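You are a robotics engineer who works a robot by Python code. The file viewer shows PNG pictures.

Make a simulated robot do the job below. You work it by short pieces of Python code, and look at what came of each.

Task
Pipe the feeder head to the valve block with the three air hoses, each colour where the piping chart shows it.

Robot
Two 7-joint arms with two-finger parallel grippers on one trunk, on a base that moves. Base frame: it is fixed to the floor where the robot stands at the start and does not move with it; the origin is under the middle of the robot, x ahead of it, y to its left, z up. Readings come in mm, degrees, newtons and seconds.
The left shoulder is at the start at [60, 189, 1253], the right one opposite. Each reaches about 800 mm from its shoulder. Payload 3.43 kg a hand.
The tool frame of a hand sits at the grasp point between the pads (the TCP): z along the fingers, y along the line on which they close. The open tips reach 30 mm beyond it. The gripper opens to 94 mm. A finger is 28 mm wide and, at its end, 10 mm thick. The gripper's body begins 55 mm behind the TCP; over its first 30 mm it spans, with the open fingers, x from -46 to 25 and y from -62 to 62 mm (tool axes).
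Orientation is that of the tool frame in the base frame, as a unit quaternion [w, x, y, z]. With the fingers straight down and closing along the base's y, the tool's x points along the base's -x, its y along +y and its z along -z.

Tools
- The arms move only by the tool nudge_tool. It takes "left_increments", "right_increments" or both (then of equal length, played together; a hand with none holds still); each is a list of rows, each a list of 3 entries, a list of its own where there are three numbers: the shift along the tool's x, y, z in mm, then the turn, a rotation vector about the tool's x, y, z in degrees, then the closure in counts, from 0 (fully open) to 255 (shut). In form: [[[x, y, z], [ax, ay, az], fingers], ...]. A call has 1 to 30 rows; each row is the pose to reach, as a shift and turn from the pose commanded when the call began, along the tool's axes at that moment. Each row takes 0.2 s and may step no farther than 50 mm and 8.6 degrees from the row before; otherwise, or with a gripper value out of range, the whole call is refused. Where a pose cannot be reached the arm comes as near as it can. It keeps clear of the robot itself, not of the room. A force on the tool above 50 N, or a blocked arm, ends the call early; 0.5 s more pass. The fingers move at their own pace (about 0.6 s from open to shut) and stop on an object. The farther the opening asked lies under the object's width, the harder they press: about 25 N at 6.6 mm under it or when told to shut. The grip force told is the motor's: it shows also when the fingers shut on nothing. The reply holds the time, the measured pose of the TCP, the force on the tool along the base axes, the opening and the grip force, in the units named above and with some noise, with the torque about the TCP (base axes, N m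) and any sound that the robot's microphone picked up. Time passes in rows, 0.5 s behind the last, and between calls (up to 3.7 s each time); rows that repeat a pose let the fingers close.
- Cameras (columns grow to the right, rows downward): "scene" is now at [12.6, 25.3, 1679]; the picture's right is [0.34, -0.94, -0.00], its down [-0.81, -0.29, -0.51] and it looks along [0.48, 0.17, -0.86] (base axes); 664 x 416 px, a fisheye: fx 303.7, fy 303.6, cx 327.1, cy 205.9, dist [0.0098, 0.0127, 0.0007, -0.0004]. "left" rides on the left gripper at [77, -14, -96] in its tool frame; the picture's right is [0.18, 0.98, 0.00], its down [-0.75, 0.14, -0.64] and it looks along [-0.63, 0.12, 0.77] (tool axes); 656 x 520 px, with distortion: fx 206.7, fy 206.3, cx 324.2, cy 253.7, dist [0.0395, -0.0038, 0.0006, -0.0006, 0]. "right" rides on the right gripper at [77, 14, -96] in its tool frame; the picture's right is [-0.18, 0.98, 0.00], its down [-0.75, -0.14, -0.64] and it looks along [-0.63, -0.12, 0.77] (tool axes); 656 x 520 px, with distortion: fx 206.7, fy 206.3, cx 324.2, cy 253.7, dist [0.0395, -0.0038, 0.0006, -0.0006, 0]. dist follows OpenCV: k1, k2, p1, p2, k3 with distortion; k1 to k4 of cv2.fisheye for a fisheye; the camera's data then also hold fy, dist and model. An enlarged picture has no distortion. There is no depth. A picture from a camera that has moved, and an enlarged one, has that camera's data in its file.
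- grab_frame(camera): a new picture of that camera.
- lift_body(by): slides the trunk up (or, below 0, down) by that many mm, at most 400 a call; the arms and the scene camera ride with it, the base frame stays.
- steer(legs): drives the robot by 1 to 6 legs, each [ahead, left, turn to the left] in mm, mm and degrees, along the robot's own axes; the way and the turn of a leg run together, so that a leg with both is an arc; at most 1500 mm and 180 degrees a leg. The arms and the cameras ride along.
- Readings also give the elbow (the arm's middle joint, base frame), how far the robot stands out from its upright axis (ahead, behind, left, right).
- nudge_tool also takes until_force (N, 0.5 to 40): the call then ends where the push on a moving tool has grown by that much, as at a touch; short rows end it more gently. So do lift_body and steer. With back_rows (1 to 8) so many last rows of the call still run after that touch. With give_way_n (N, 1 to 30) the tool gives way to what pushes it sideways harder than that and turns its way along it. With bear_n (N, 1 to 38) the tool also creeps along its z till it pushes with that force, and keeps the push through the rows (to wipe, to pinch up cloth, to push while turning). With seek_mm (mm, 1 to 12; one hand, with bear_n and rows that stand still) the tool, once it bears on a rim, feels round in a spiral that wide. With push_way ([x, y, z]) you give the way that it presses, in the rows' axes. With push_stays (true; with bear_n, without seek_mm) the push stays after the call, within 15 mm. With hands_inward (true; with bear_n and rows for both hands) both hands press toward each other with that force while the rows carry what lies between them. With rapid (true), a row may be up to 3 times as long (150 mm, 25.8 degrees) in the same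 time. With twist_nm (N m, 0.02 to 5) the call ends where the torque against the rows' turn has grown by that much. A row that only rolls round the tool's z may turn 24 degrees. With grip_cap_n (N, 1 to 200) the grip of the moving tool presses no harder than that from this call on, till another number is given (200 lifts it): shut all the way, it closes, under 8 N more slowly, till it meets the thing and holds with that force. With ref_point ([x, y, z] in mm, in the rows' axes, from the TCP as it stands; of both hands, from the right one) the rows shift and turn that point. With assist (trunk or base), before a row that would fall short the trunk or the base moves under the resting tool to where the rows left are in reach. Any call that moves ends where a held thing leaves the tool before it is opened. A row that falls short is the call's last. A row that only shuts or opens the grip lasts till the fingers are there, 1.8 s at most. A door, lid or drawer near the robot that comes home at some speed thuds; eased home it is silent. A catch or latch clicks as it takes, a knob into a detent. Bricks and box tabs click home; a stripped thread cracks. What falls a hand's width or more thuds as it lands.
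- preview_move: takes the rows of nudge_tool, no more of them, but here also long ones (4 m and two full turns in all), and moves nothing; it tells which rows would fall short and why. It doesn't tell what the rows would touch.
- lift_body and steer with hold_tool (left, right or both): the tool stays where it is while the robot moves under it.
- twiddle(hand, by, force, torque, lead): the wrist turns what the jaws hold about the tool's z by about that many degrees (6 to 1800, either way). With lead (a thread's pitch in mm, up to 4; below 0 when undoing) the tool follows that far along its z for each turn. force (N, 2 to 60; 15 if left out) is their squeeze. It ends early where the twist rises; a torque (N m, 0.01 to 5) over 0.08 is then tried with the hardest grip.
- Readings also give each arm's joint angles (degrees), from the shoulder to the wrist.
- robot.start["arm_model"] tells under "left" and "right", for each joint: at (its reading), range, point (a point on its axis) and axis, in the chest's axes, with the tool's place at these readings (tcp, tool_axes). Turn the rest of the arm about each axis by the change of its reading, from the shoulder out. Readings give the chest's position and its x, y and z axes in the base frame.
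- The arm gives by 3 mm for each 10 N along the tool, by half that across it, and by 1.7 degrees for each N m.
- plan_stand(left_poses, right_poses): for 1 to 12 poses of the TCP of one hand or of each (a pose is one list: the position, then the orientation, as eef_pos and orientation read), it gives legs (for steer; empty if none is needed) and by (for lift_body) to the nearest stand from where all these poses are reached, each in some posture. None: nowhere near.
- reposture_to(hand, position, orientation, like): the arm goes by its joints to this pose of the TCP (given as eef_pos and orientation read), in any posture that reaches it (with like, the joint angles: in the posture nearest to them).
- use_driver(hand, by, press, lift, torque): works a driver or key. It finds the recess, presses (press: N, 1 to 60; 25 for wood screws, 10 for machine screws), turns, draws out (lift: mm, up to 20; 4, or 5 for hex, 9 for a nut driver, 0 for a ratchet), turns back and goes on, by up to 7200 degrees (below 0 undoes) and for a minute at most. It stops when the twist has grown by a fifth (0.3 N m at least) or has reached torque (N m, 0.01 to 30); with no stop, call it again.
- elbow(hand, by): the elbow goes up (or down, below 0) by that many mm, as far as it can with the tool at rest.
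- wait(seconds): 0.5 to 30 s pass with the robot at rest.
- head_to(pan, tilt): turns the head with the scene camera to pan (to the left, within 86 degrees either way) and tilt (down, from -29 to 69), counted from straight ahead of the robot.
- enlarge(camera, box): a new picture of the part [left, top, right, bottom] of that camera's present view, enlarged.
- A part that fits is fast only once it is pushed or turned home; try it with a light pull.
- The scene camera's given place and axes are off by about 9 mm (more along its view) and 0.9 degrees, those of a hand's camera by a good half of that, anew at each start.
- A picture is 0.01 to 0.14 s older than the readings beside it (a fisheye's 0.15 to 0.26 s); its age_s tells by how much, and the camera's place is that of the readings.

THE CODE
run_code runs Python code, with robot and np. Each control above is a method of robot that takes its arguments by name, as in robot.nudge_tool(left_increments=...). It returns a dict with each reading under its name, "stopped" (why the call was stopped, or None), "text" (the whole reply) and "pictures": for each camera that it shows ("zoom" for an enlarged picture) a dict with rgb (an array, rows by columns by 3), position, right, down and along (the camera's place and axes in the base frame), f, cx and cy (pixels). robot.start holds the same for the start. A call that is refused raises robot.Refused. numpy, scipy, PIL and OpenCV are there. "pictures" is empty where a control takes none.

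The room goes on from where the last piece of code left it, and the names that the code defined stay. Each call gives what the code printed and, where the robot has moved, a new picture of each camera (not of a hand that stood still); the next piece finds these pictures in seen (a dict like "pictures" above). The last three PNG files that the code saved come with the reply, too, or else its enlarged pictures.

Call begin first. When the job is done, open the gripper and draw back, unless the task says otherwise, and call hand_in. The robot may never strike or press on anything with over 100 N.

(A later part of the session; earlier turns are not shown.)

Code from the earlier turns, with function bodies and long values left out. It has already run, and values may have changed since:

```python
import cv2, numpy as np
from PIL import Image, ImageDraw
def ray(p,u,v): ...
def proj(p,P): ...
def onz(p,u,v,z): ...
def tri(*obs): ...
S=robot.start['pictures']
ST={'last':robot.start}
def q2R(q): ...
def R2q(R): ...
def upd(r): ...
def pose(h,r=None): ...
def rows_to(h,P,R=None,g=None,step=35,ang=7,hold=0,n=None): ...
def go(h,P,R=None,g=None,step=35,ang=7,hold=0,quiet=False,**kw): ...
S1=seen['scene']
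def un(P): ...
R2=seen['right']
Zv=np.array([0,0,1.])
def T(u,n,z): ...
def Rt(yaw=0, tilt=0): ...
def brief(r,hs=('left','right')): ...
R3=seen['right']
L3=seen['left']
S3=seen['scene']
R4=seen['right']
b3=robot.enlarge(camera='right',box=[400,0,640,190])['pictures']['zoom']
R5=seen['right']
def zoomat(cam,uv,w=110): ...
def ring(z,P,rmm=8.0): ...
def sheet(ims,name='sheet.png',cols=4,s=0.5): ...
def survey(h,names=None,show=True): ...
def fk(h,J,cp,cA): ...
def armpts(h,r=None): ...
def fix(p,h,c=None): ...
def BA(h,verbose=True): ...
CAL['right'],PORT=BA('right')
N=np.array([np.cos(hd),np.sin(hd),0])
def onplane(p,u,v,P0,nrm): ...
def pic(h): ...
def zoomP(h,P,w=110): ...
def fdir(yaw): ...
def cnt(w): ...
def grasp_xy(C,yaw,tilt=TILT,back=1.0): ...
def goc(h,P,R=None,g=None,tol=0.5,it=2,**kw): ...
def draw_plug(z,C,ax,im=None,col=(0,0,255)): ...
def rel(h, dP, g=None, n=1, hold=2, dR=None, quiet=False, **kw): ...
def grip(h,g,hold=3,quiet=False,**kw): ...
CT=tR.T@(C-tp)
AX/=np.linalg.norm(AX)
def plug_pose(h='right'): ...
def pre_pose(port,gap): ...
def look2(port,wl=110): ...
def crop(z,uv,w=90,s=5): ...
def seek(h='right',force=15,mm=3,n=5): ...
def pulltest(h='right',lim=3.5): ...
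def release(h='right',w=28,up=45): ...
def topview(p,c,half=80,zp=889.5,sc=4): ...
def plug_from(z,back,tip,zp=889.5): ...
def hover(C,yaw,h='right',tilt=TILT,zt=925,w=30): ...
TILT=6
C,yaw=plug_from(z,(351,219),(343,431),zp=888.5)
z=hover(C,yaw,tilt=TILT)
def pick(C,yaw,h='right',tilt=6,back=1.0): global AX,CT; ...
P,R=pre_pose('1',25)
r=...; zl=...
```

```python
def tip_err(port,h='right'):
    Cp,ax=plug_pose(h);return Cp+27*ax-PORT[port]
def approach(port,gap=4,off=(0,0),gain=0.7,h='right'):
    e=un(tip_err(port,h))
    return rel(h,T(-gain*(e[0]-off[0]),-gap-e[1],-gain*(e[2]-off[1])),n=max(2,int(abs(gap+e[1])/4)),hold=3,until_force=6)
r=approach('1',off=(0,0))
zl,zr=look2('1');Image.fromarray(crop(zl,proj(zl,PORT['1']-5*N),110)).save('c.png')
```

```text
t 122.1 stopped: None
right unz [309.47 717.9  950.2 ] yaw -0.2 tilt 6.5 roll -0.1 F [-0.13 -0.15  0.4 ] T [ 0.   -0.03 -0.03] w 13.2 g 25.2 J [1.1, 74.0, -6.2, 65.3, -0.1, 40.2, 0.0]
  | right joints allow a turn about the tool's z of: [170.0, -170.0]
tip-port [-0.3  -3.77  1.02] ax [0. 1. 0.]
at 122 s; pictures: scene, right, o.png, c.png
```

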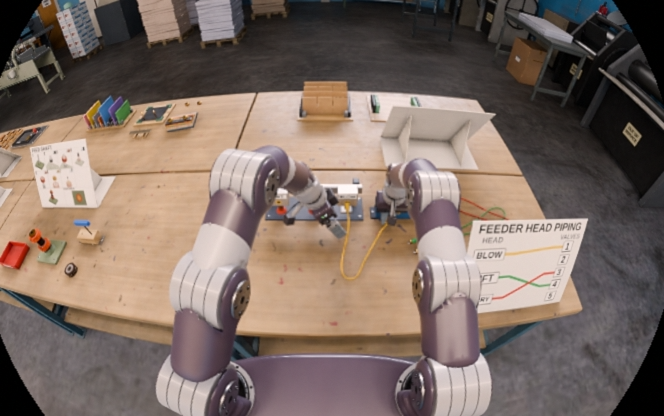

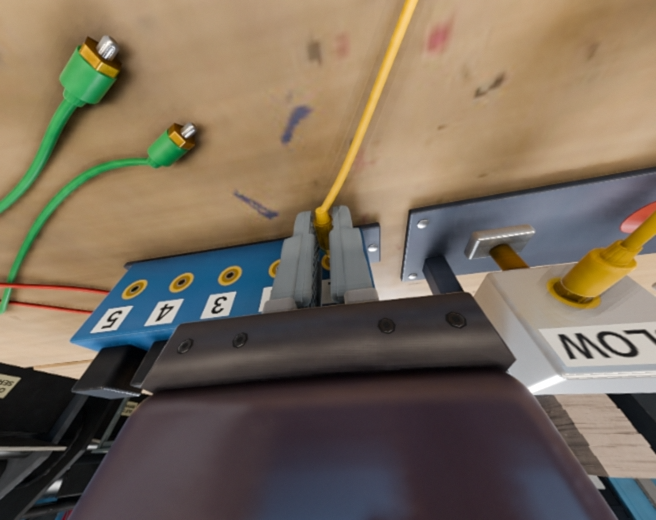

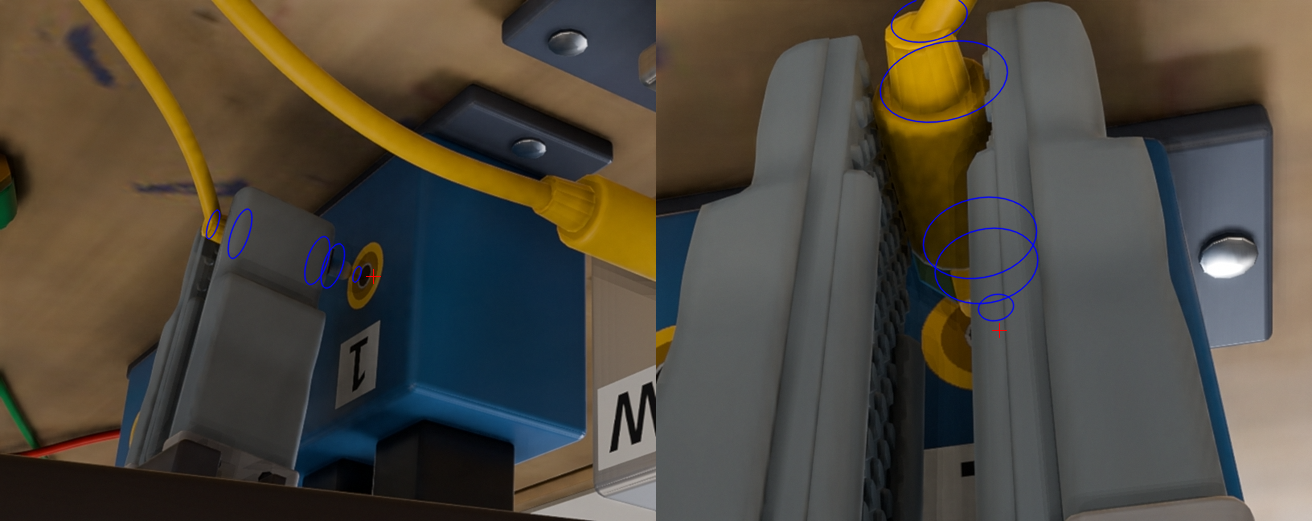

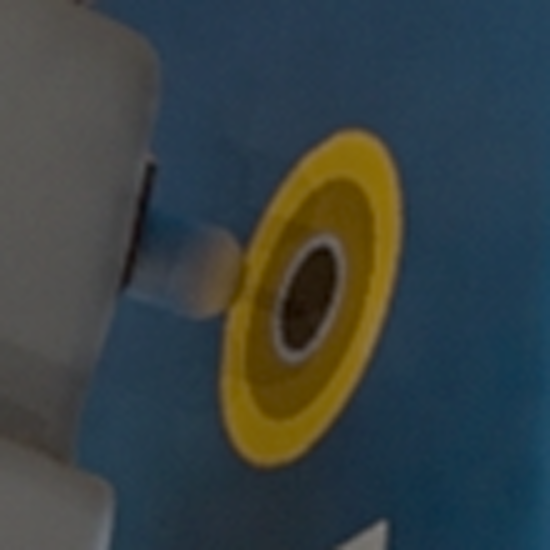

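```python
r=rel('right',8*N,n=10,hold=0,until_force=4)
r=seek()
zl,zr=look2('1')
```

```text
t 124.1 stopped: stopped in row 7 (right hand): the force on the tool changed by as much as was asked; the commanded pose now lies on the row's line, as far along as the tool got
right unz [307.13 722.98 949.  ] yaw -0.0 tilt 6.6 roll -0.0 F [-1.11 -2.35  0.5 ] T [ 0.02 -0.01  0.  ] w 13.2 g 24.9 J [1.1, 75.3, -6.7, 63.3, 0.0, 41.5, -0.1]
  | right joints allow a turn about the tool's z of: [170.0, -170.0]
  | stopped in row 7 (right hand): the force on the tool changed by as much as was asked; the commanded pose now lies on the row's line, as far along as the tool got
t 127.9 stopped: stopped in row 5 (right hand): it sank and bears again, or is held from two sides; the commanded pose is now the measured one
right unz [308.77 732.8  950.7 ] yaw -0.1 tilt 2.9 roll -0.8 F [-0.94 -4.74  1.  ] T [-0.07  0.03  0.05] w 13.2 g 25.6 J [0.7, 82.3, -9.8, 51.4, -1.2, 53.1, 1.0]
  | right joints allow a turn about the tool's z of: [170.0, -170.0]
  | the right tool went since the first touch: [6.0, 5.8, 1.5]
  | heard: snap
  | stopped in row 5 (right hand): it sank and bears again, or is held from two sides; the commanded pose is now the measured one
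tip-port [-0.68  9.54 -0.42] ax [ 0.    1.   -0.06]
at 128 s; pictures: scene, right, o.png
```

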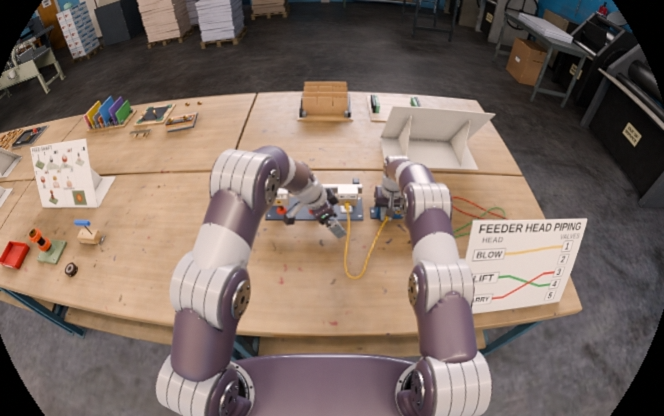

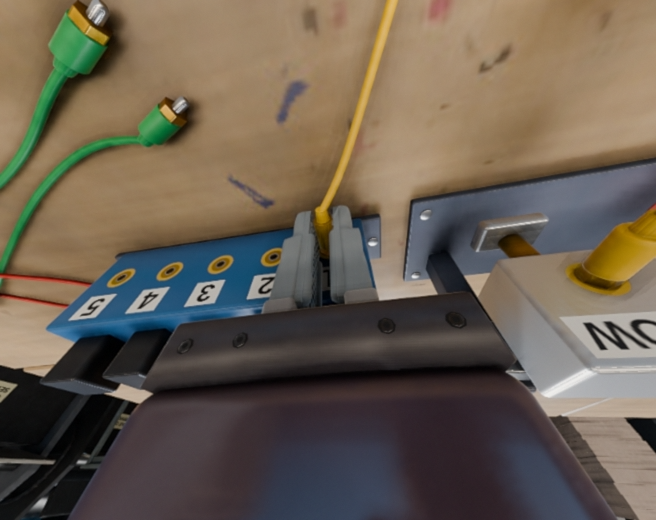

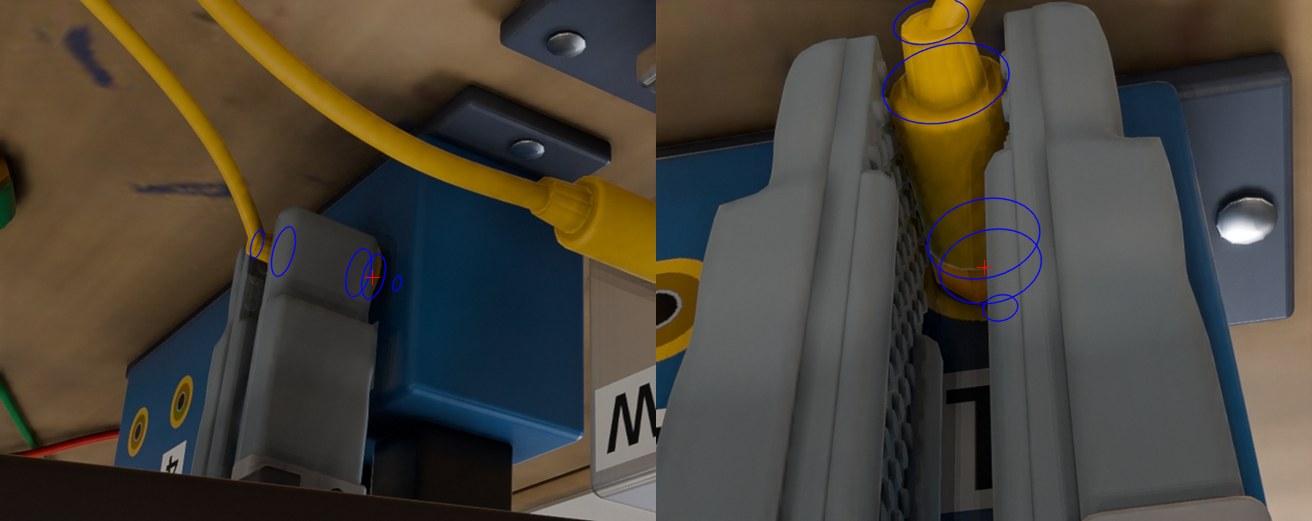

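```python
pulltest()
r=release(up=70)
zl=zoomP('left',PORT['1']-15*N)
Image.fromarray(crop(zl,proj(zl,PORT['1']-15*N),200,3)).save('c.png')
```

```text
0 [ 0.01 -0.14 -0.1 ] [ 0.57 -2.09  2.2 ] []
1 [ 0.01 -0.14 -0.1 ] [ 0.75 -1.58  1.5 ] []
2 [-0.06 -0.22 -0.2 ] [1.04 0.29 3.1 ] []
3 [-0.06 -0.22 -0.2 ] [1.75 0.34 2.6 ] []
4 [ 0.02 -0.28 -0.2 ] [-0.64  3.07  2.6 ] []
5 [-0.05 -0.36 -0.3 ] [ 1.73  6.57 -1.1 ] []
t 137.5 stopped: None
right unz [ 308.92  700.63 1025.8 ] yaw 0.0 tilt 3.2 roll -0.8 F [-1.    0.07  0.4 ] T [-0.02  0.02 -0.01] w 28.2 g 0.1 J [0.7, 63.9, -6.9, 70.7, -1.2, 49.0, 0.9]
  | right joints allow a turn about the tool's z of: [170.0, -170.0]
at 138 s; pictures: scene, right, c.png
```

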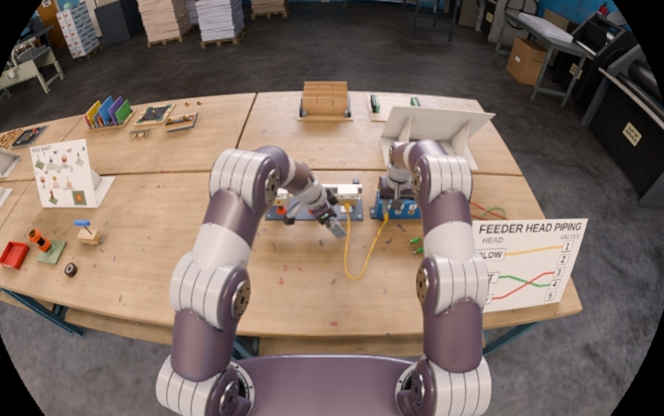

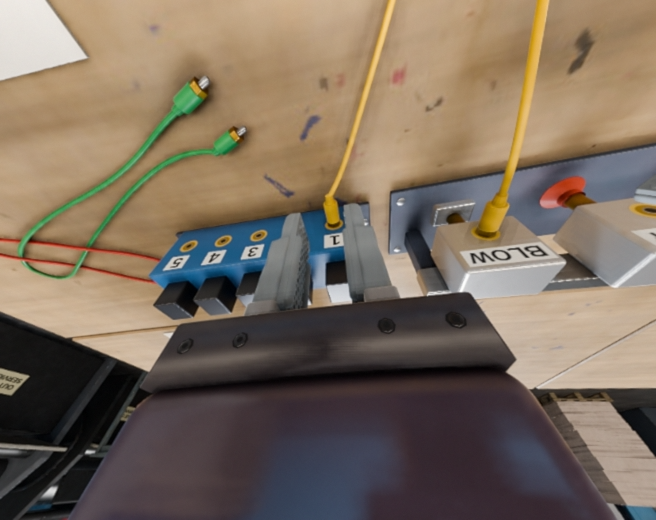

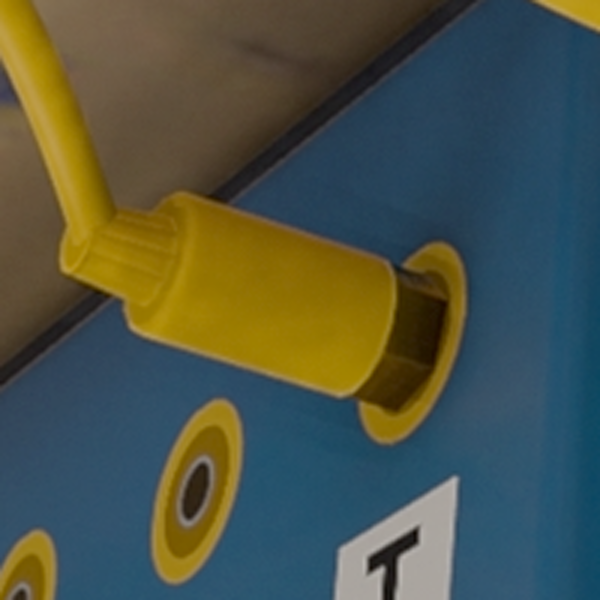

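```python
R4f=fix(R4,'right');R5f=fix(R5,'right');R3f=fix(R3,'right');R2f=fix(R2,'right')
Image.fromarray(topview(R4f,(720,720),half=250,zp=885,sc=1.8)).save('a.png')
Image.fromarray(topview(R5f,(600,700),half=350,zp=885,sc=1.3)).save('b.png')
print('chart base',[un(onz(R2f,*uv,883)) for uv in [(206,200),(33,225)]],[un(onz(R3f,*uv,883)) for uv in [(398,104),(210,143)]],un(onz(R5f,157,14,883)),un(onz(R5f,33,81,883)))
X,e=tri((R3f,193,270),(L3,14,237));
X,e=tri((R3f,193,270),(fix(robot.start['pictures']['left'],'left'),2,466));print(un(X),e)
X,e=tri((R3f,193,270),(S3,497,236),(S['scene'],513,90),(S1,510,147));print(un(X),e)
X,e=tri((L3,14,237),(S3,355,238),(S['scene'],419,107),(S1,419,171));print(un(X),e)
print('edge',un(onz(R3f,156,130,882)),un(onz(R3f,650,12,882)))
```

```text
chart base [array([484.81, 400.6 , 883.  ]), array([911.44, 402.66, 883.  ])] [array([483.26, 400.16, 883.  ]), array([902.56, 399.9 , 883.  ])] [485.54 590.67 883.  ] [760.58 630.05 883.  ]
[ 907.49  555.77 1141.75] [1.4, 1.4]
[ 913.44  558.89 1116.6 ] [15.2, 6.5, 7.0, 2.7]
[ 469.77  541.94 1138.33] [12.6, 5.0, 7.8, 5.9]
edge [1004.85  358.54  882.  ] [ 95.75 357.6  882.  ]
at 138 s; pictures: a.png, b.png
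```

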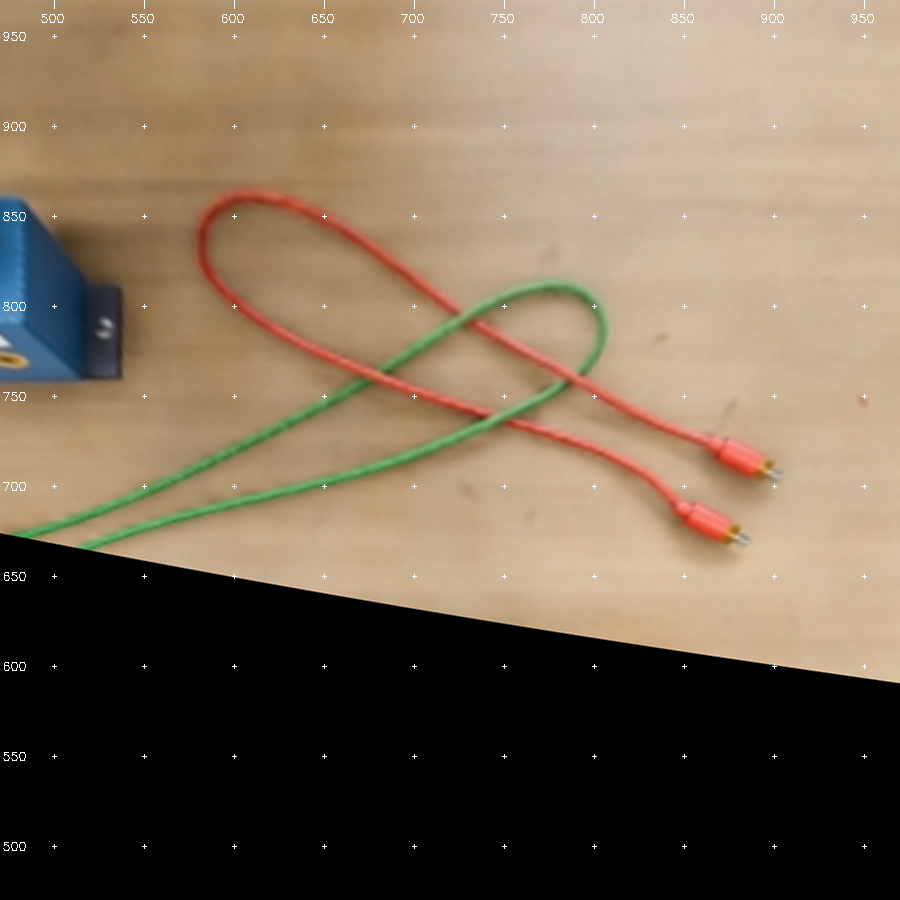

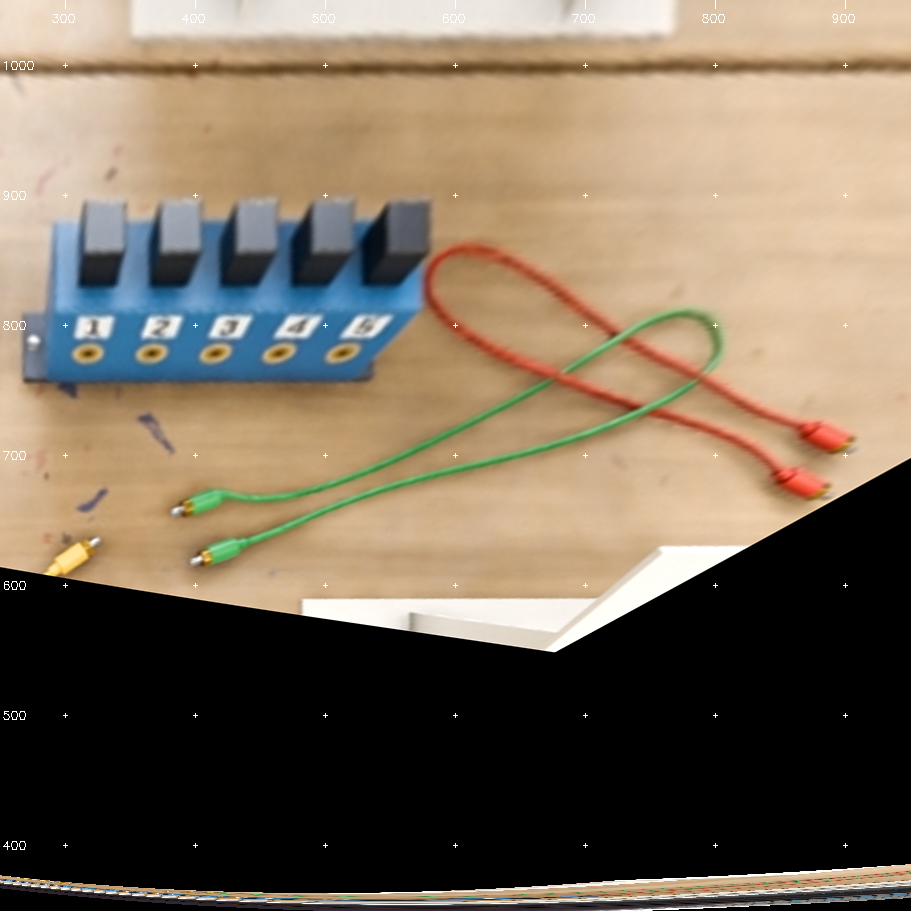

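```python
r=go('right',T(310,620,1080),Rt(0,10),quiet=True)
r=go('left',T(20,600,1100),Rt(-40,15),quiet=True)
r=upd(robot.lift_body(by=140))
r=go('left',T(-70,420,1240),Rt(0,0),quiet=True)
r=go('right',T(310,470,1260),Rt(0,0),quiet=True)
brief(r)
def base(r=None):
    r=r or ST['last'];x=r['robot x, y, heading'];b=un(np.array([x[0],x[1],0]));return b[0],b[1],x[2]-40.96
print(base(),r['stands out'],r['chest position'])
r=upd(robot.steer(legs=[[-70,0,0],[0,0,89]]))
brief(r);print(base(),r['stands out'])
r=upd(robot.head_to(pan=-70,tilt=55))
```

```text
t 145.9 stopped: None
left unz [ -70.56  416.93 1241.9 ] yaw -0.1 tilt -0.1 roll 0.0 F [-0.06 -0.22  0.1 ] T [-0.02 -0.01 -0.01] w 94.0 g 0.0 J [-0.8, 12.2, 6.8, 135.9, -0.2, 25.0, -0.2]
right unz [ 312.52  468.94 1260.5 ] yaw 0.0 tilt 0.2 roll 0.3 F [ 0.51 -0.18  0.2 ] T [-0.01 -0.02 -0.04] w 28.2 g 0.1 J [2.0, 16.0, 3.9, 126.6, 0.6, 33.0, -1.5]
  | right joints allow a turn about the tool's z of: [170.0, -170.0]
(np.float64(120.80808721826156), np.float64(93.10046220435699), 0.9399999999999977) [418.0, 234.0, 256.0, 264.0] [150.0, -27.8, 1383.6]
t 150.6 stopped: None
left unz [-202.73 -163.68 1241.1 ] yaw 89.5 tilt 0.2 roll -0.1 F [ 0.2  -0.84  0.4 ] T [ 0.03  0.02 -0.02] w 94.0 g 0.1 J [-0.8, 12.2, 6.8, 135.9, -0.1, 25.0, -0.2]
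right unz [-253.33  220.57 1261.2 ] yaw 89.8 tilt 0.3 roll 0.1 F [-0.93  0.15  0.6 ] T [0.03 0.   0.02] w 28.2 g 0.0 J [1.9, 16.1, 3.9, 126.6, 0.5, 33.1, -1.4]
(np.float64(120.79840149103252), np.float64(23.985124498557656), 90.63999999999999) [417.0, 265.0, 263.0, 265.0]
at 152 s; pictures: scene, right, left
```

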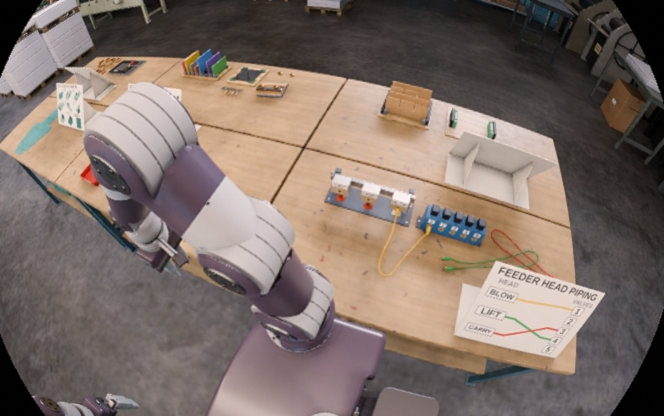

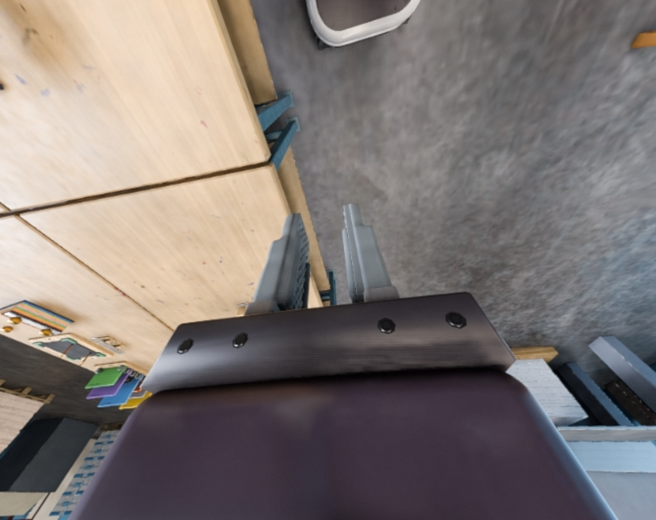

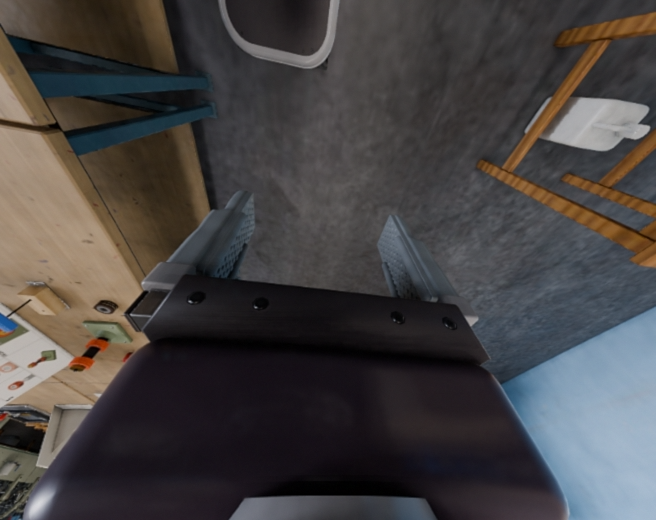

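```python
r=go('right',T(-190,460,1280),Rt(45,0),quiet=True)
r=go('right',T(60,560,1280),Rt(0,0),quiet=True)
r=upd(robot.steer(legs=[[0,0,-0.6],[-480,0,0],[0,-85,0]]))
brief(r);print(base(),r['stands out'])
r=upd(robot.head_to(pan=-80,tilt=55))
```

```text
t 161.0 stopped: None
left unz [ 270.87  -70.4  1242.6 ] yaw 88.5 tilt 0.2 roll 0.2 F [0.2  0.23 0.7 ] T [ 0.03 -0.01 -0.04] w 94.0 g 0.1 J [-0.7, 12.2, 6.8, 135.9, -0.2, 25.0, -0.4]
right unz [ 545.    647.06 1283.  ] yaw -1.3 tilt 0.3 roll -0.1 F [-0.77 -0.13 -0.5 ] T [-0.01 -0.01  0.  ] w 28.2 g 0.1 J [90.7, 17.2, 4.4, 117.1, -0.1, 40.9, 0.3]
(np.float64(594.6462103963466), np.float64(106.71857598967381), 89.53999999999999) [371.0, 253.0, 259.0, 582.0]
at 162 s; pictures: scene, right, left
```

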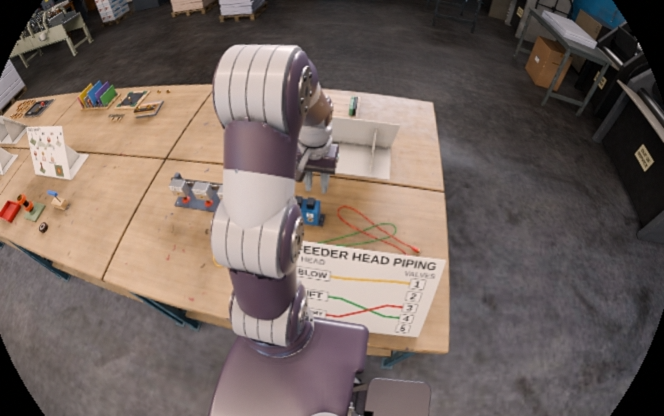

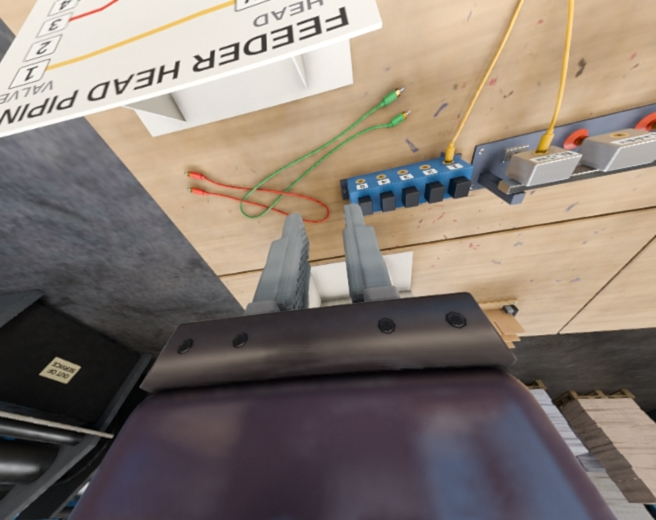

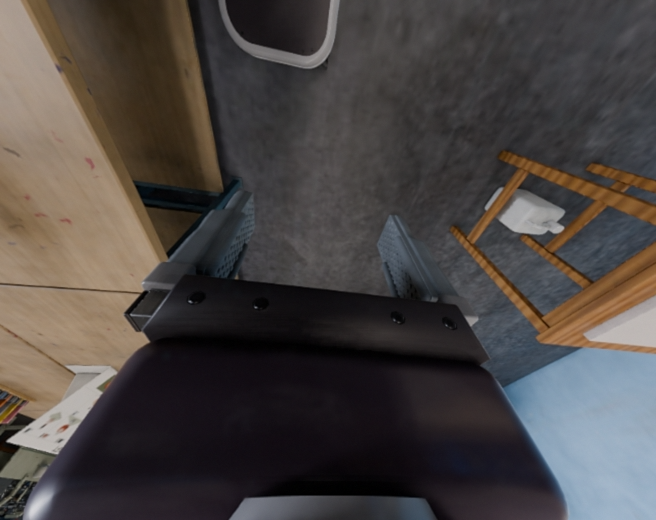

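```python
def chart_clear(h='right'):
    pts=np.array([un(p) for p in armpts(h)]);tp,tR=pose(h)
    cam=un(tp+tR@np.array([77,14 if h=='right' else -14,-96.]))
    S_=np.vstack([np.linspace(pts[i],pts[i+1],12) for i in range(7)]+[cam[None]])
    uu,tt=np.meshgrid(np.linspace(484,906,43),np.linspace(0,1,30));Cc=np.stack([uu.ravel(),400+155*tt.ravel(),883+260*tt.ravel()],1)
    D=np.linalg.norm(S_[:,None]-Cc[None],axis=2).min(1)
    print('centre-line distance to chart by link',[int(D[12*i:12*i+12].min()) for i in range(7)],'cam',int(D[-1]))
r=upd(robot.steer(legs=[[0,-22,0]]));print(base(),r['stopped'])
print(robot.preview_move(right_increments=rows_to('right',T(590,750,1170),Rt(10,0)))['text'])
r=go('right',T(590,750,1170),Rt(10,0),step=25);chart_clear()
print(robot.preview_move(right_increments=rows_to('right',T(600,810,912),Rt(25,0)))['text'])
r=go('right',T(610,800,1020),Rt(25,0),step=20,hold=2);chart_clear()
p=pic('right');Image.fromarray(topview(p,(660,800),half=150,zp=884.5,sc=2.6)).save('a.png')
```

```text
(np.float64(596.3795211530063), np.float64(132.36025366140285), 89.44) None
every row is in reach
t 165.2 stopped: None
right unz [ 590.11  747.07 1168.9 ] yaw 9.7 tilt -0.3 roll 0.3 F [-0.45  0.39 -0.1 ] T [ 0.   -0.03  0.01] w 28.2 g 0.1 J [96.7, 41.8, 7.3, 96.8, 0.4, 34.4, -17.2]
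  | right joints allow a turn about the tool's z of: [190.0, -150.0]
centre-line distance to chart by link [271, 334, 380, 394, 301, 251, 194] cam 167
every row is in reach
t 168.0 stopped: None
right unz [ 611.97  799.87 1023.6 ] yaw 25.2 tilt 0.3 roll -0.4 F [ 0.09 -0.21 -0.4 ] T [-0.01 -0.01 -0.01] w 28.2 g 0.1 J [98.2, 69.4, 7.2, 72.1, -0.4, 30.8, -33.5]
  | right joints allow a turn about the tool's z of: [200.0, -140.0]
centre-line distance to chart by link [271, 307, 297, 285, 252, 244, 243] cam 170
at 168 s; pictures: scene, right, left, a.png
```

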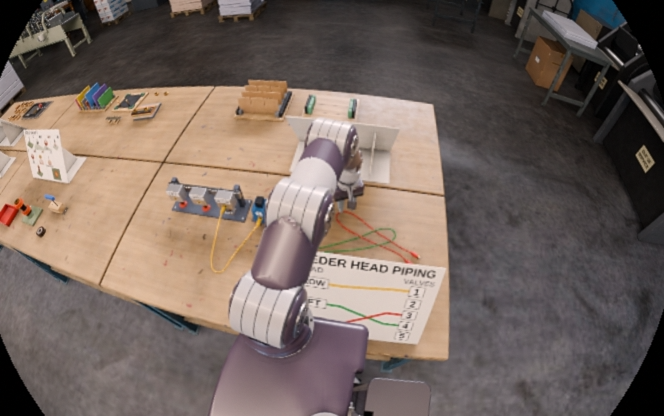

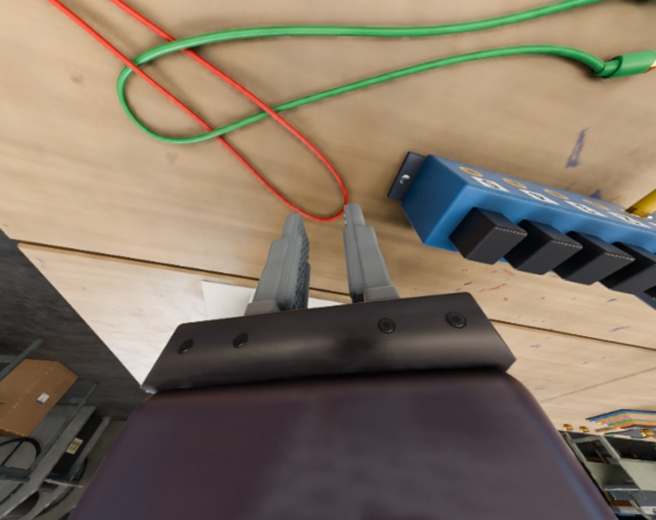

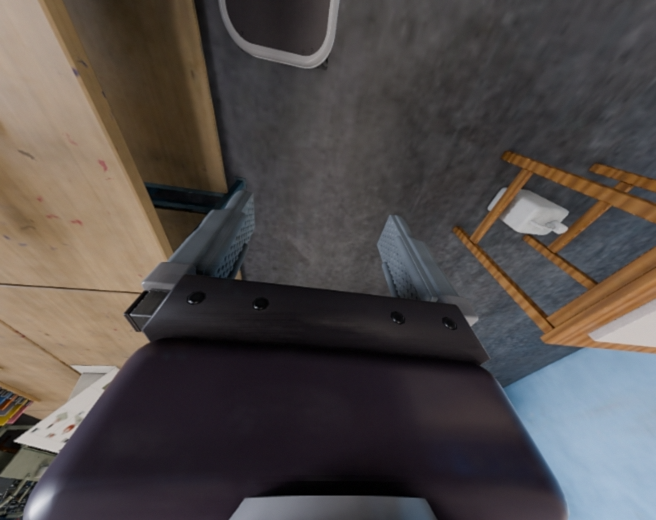

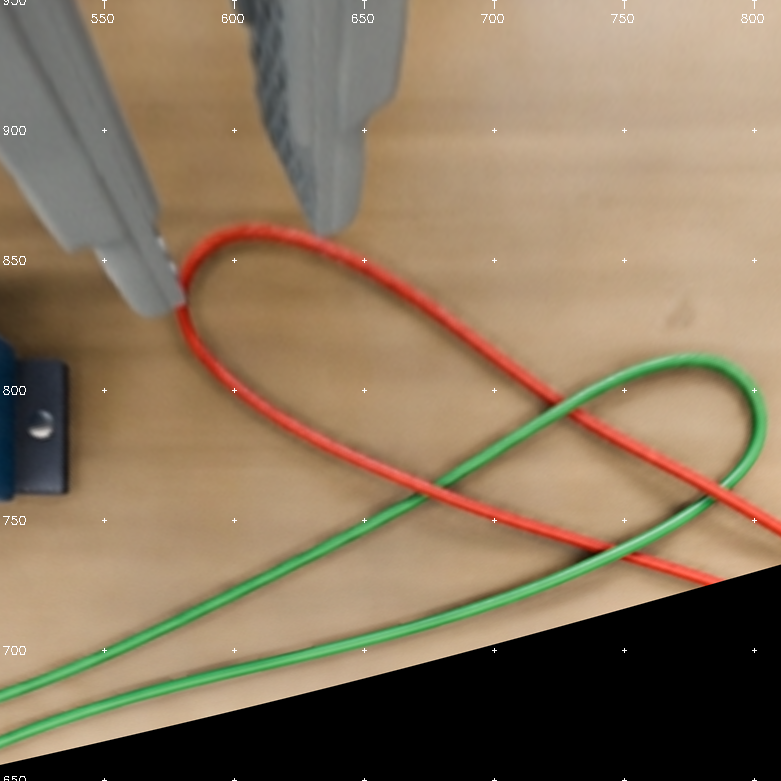

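```python
b3f=fix(b3,'right')
for n,o in {'front top':[(b3f,120,262),(p,470,185)],'back top':[(b3f,95,361),(p,425,245)],'sol front right':[(b3f,166,305),(p,494,229)],'sol back right':[(b3f,145,358),(p,466,258)]}.items():
    X,e=tri(*o);print(n,un(X),e)
r=go('right',T(588,815,960),Rt(30,0),g=cnt(24),step=15,hold=3)
p=pic('right');z=zoomP('right',T(586,817,884.5),160);Image.fromarray(topview(z,(590,815),half=50,zp=884.5,sc=6)).save('a.png')
```

```text
front top [518.56 755.93 971.43] [0.0, 0.0]
back top [521.2  809.55 974.71] [0.1, 0.1]
sol front right [494.23 775.62 989.54] [0.2, 0.2]
sol back right [500.48 801.05 995.55] [0.6, 0.6]
t 169.7 stopped: None
right unz [586.43 816.21 958.6 ] yaw 29.8 tilt 0.1 roll 0.2 F [ 0.12  0.29 -0.8 ] T [ 0.01  0.01 -0.01] w 24.2 g 0.1 J [95.3, 83.7, 4.7, 58.2, 0.5, 33.4, -35.9]
  | right joints allow a turn about the tool's z of: [200.0, -130.0]
at 170 s; pictures: scene, right, a.png
```

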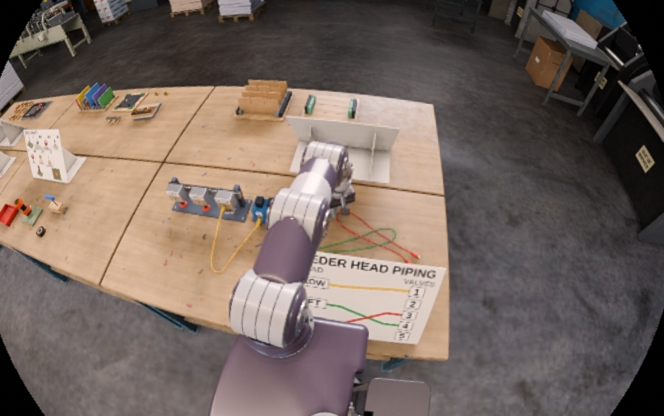

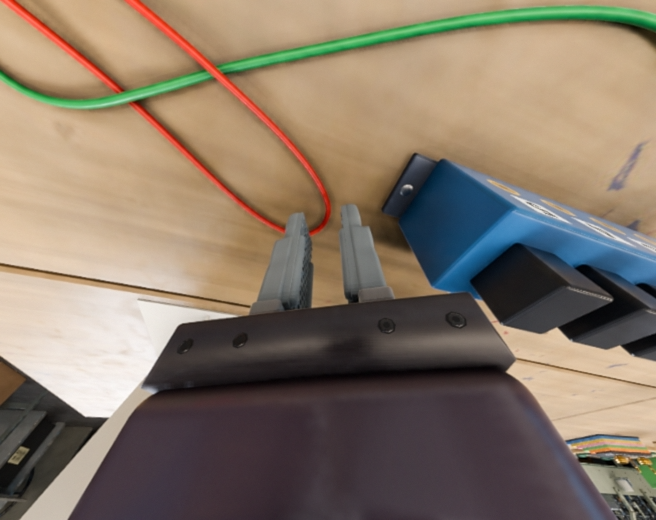

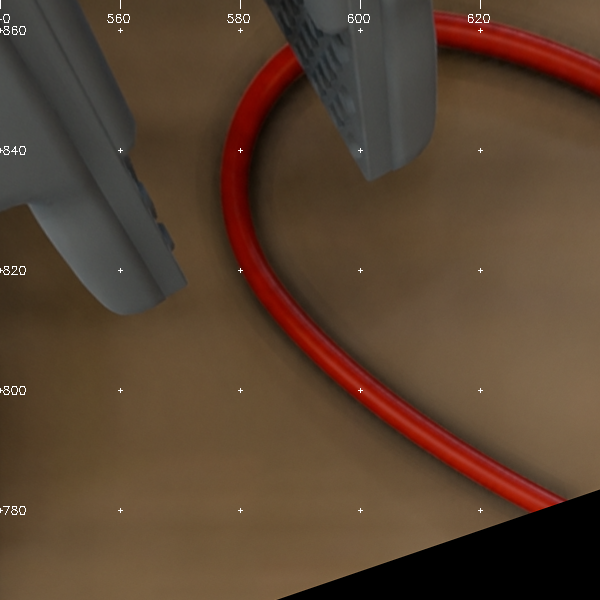

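```python
r=go('right',T(604,797,925),Rt(50,0),g=cnt(22),step=10,hold=2,until_force=6)
r=rel('right',-18*Zv,n=14,hold=0,until_force=2.5)
z0=zoomP('right',T(604,797,884.5),110)
r=rel('right',-0.3*Zv,g=cnt(10),hold=2)
r=grip('right',255)
z1=zoomP('right',T(604,797,884.5),110)
r=rel('right',15*Zv,n=4,hold=2)
z2=zoomP('right',T(604,797,899),110)
sheet([z0['rgb'],z1['rgb'],z2['rgb']],cols=3,s=0.7)
```

```text
t 172.0 stopped: None
right unz [603.78 795.32 924.  ] yaw 50.0 tilt -0.2 roll 0.2 F [-1.2  -0.01  0.3 ] T [-0.01  0.01 -0.01] w 22.1 g 0.0 J [97.5, 86.9, 6.4, 57.1, 0.0, 29.8, -57.8]
  | right joints allow a turn about the tool's z of: [230.0, -110.0]
t 175.4 stopped: stopped in row 14 (right hand): the force on the tool changed by as much as was asked; the commanded pose now lies on the row's line, as far along as the tool got
right unz [602.37 795.22 910.2 ] yaw 50.0 tilt 0.0 roll 0.2 F [-0.11 -0.43  0.7 ] T [ 0.03  0.02 -0.01] w 22.4 g 0.0 J [97.4, 90.1, 5.7, 54.0, 0.1, 30.3, -57.8]
  | right joints allow a turn about the tool's z of: [230.0, -110.0]
  | stopped in row 14 (right hand): the force on the tool changed by as much as was asked; the commanded pose now lies on the row's line, as far along as the tool got
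t 176.3 stopped: None
right unz [602.51 795.23 910.2 ] yaw 50.0 tilt 0.0 roll 0.2 F [-0.52 -0.6   3.5 ] T [0.01 0.01 0.  ] w 9.4 g 0.0 J [97.4, 90.3, 5.6, 53.8, 0.1, 30.5, -57.9]
  | right joints allow a turn about the tool's z of: [230.0, -110.0]
t 177.5 stopped: None
right unz [602.71 795.46 910.1 ] yaw 50.0 tilt 0.0 roll 0.2 F [ 0.12 -0.63  3.  ] T [ 0.02  0.05 -0.02] w 4.1 g 25.4 J [97.5, 90.3, 5.6, 53.8, 0.2, 30.4, -58.0]
  | right joints allow a turn about the tool's z of: [230.0, -110.0]
t 178.9 stopped: None
right unz [604.06 795.48 923.1 ] yaw 50.0 tilt -0.1 roll 0.2 F [-0.79  1.08 -1.1 ] T [ 0.    0.   -0.03] w 4.1 g 24.9 J [97.5, 86.9, 6.6, 56.9, 0.1, 29.8, -57.9]
  | right joints allow a turn about the tool's z of: [230.0, -110.0]
at 179 s; pictures: scene, right, sheet.png
```

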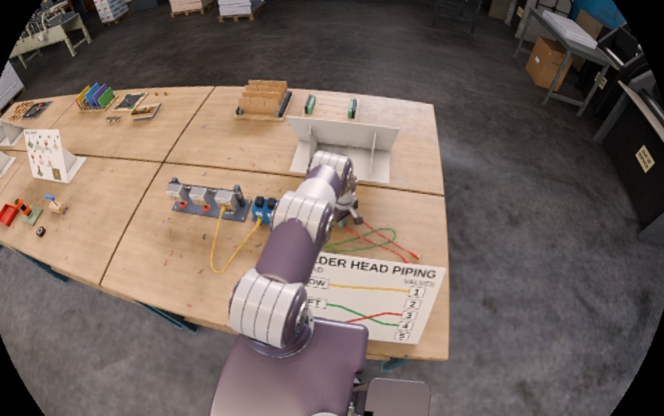

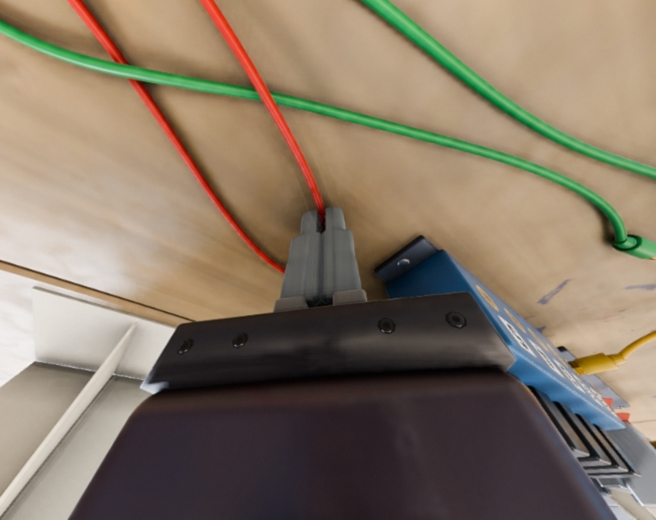

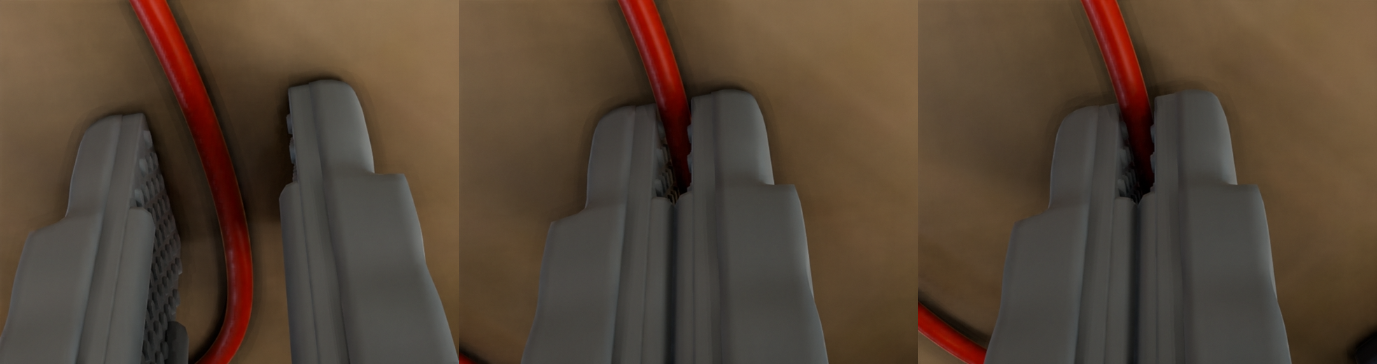

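```python
r=go('right',T(610,800,1080),Rt(40,0),step=8,ang=2,hold=2,until_force=6)
a=zoomat('scene',(370,235),130)
```

```text
t 185.8 stopped: None
right unz [ 608.8   800.64 1081.5 ] yaw 40.3 tilt -0.2 roll -0.1 F [ 0.03 -0.42  0.1 ] T [ 0.    0.04 -0.03] w 4.1 g 25.0 J [98.0, 60.1, 8.5, 76.1, -0.3, 35.3, -48.4]
  | right joints allow a turn about the tool's z of: [220.0, -120.0]
at 186 s; pictures: scene, right, 316_zoom.png
```

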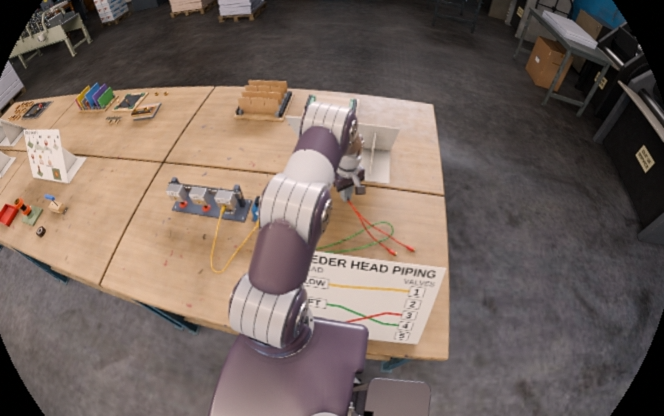

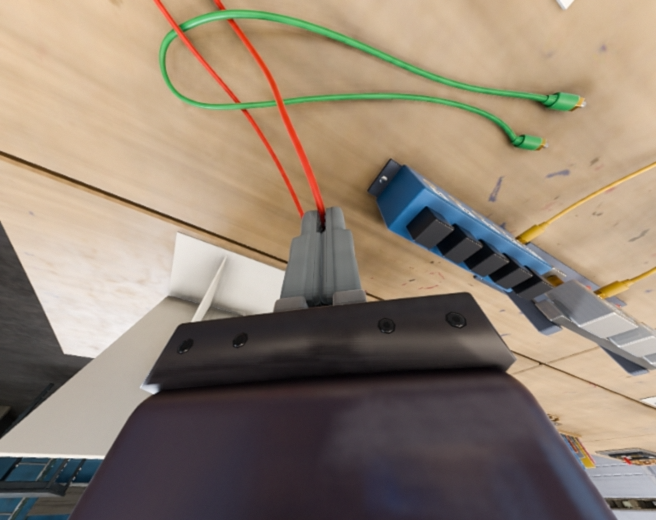

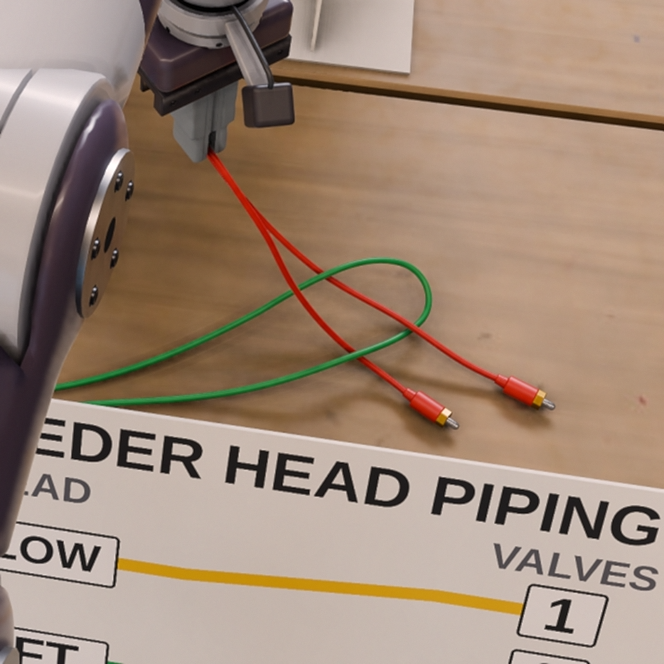

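```python
print(robot.preview_move(right_increments=rows_to('right',T(610,800,1200),Rt(25,5)))['text'])
r=go('right',T(610,800,1200),Rt(25,5),step=8,ang=2,hold=2,until_force=6)
a=zoomat('scene',(370,215),130)
```

```text
every row is in reach
t 191.1 stopped: None
right unz [ 611.33  798.83 1199.3 ] yaw 25.0 tilt 5.2 roll -0.1 F [ 0.79 -0.16  0.  ] T [ 0.   -0.01  0.02] w 4.1 g 24.8 J [99.5, 43.1, 7.1, 85.7, 4.6, 39.8, -38.3]
  | right joints allow a turn about the tool's z of: [210.0, -130.0]
at 191 s; pictures: scene, right, 320_zoom.png
```

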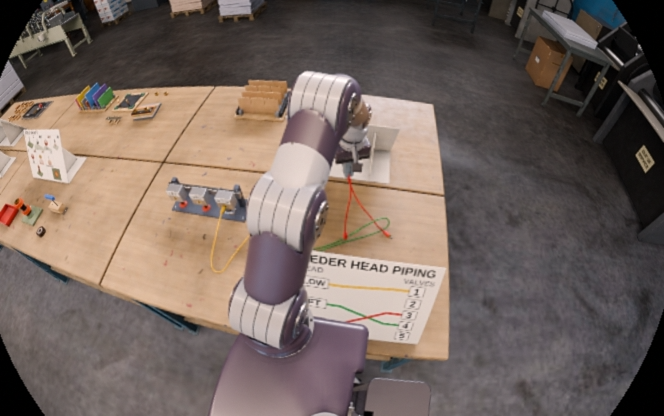

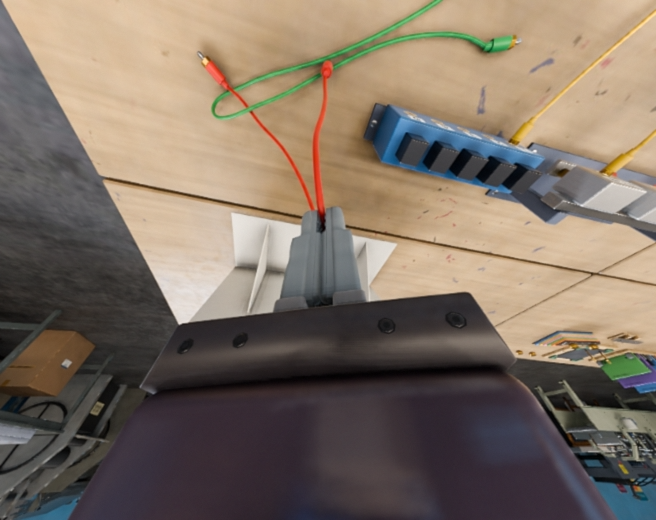

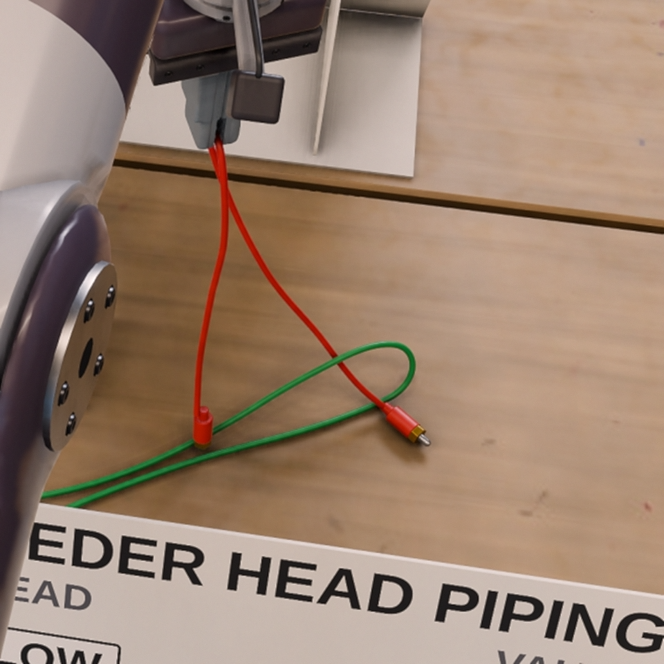

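```python
print(robot.preview_move(right_increments=rows_to('right',T(620,800,1350),Rt(10,25)))['text'])
r=go('right',T(620,800,1350),Rt(10,25),step=7,ang=2,hold=3,until_force=6)
a=zoomat('scene',(365,200),150)
```

```text
every row is in reach
t 199.4 stopped: None
right unz [ 619.97  801.   1350.3 ] yaw 10.0 tilt 24.8 roll 0.5 F [-0.26  0.62 -0.2 ] T [-0.03 -0.   -0.02] w 4.1 g 25.4 J [103.4, 21.6, 5.3, 96.5, 17.5, 35.0, -36.0]
  | right joints allow a turn about the tool's z of: [200.0, -130.0]
at 199 s; pictures: scene, right, 324_zoom.png
```

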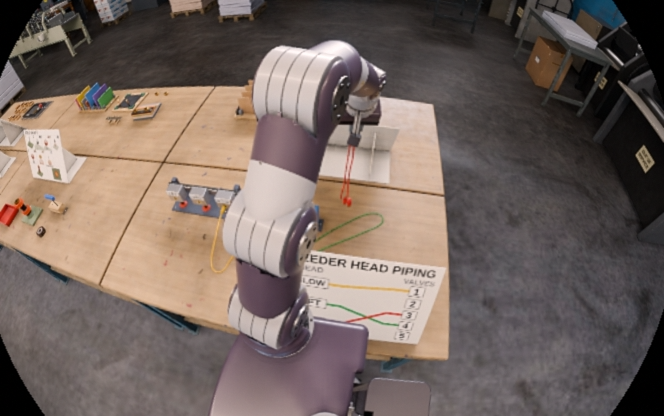

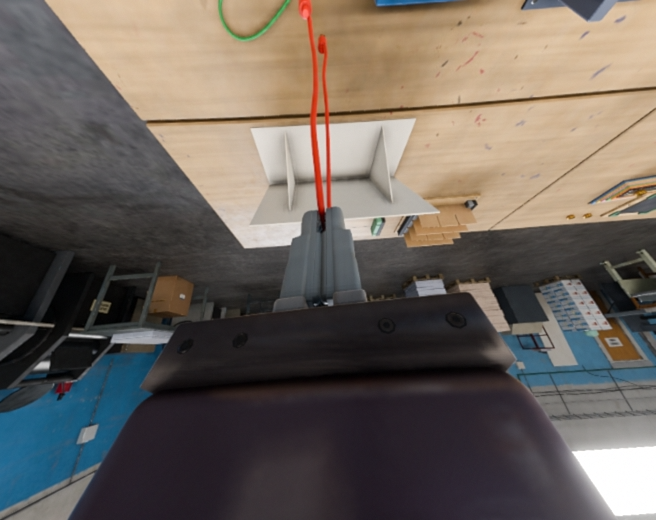

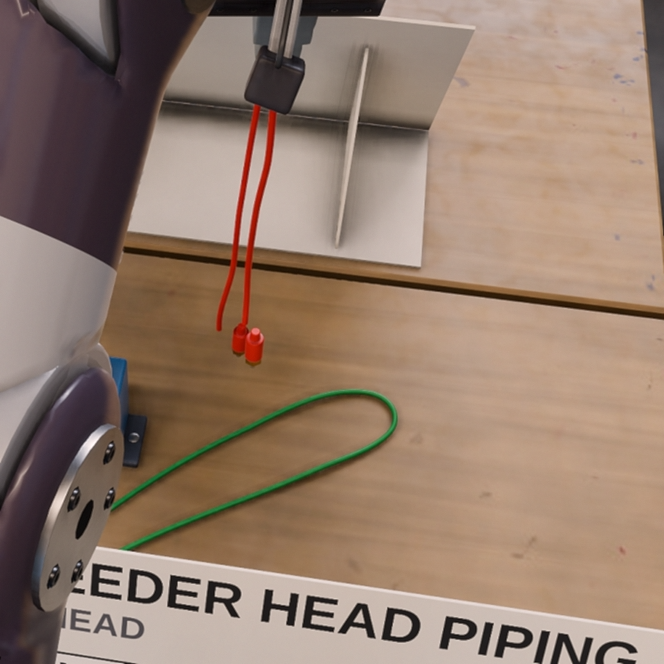

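```python
r=upd(robot.wait(seconds=4));brief(r,('right',))
a=zoomat('scene',(355,190),130);s_=robot.grab_frame(camera='scene')['pictures']['scene'];p=pic('right');Image.fromarray(p['rgb']).save('a.png');Image.fromarray(a['rgb']).save('b.png')
```

```text
t 207.2 stopped: None
right unz [ 620.09  801.29 1350.2 ] yaw 9.7 tilt 24.8 roll 0.3 F [-0.03 -0.64  0.  ] T [ 0.02 -0.03  0.  ] w 4.1 g 25.0 J [103.4, 21.7, 5.3, 96.4, 17.5, 35.0, -36.0]
at 207 s; pictures: scene, a.png, b.png
```

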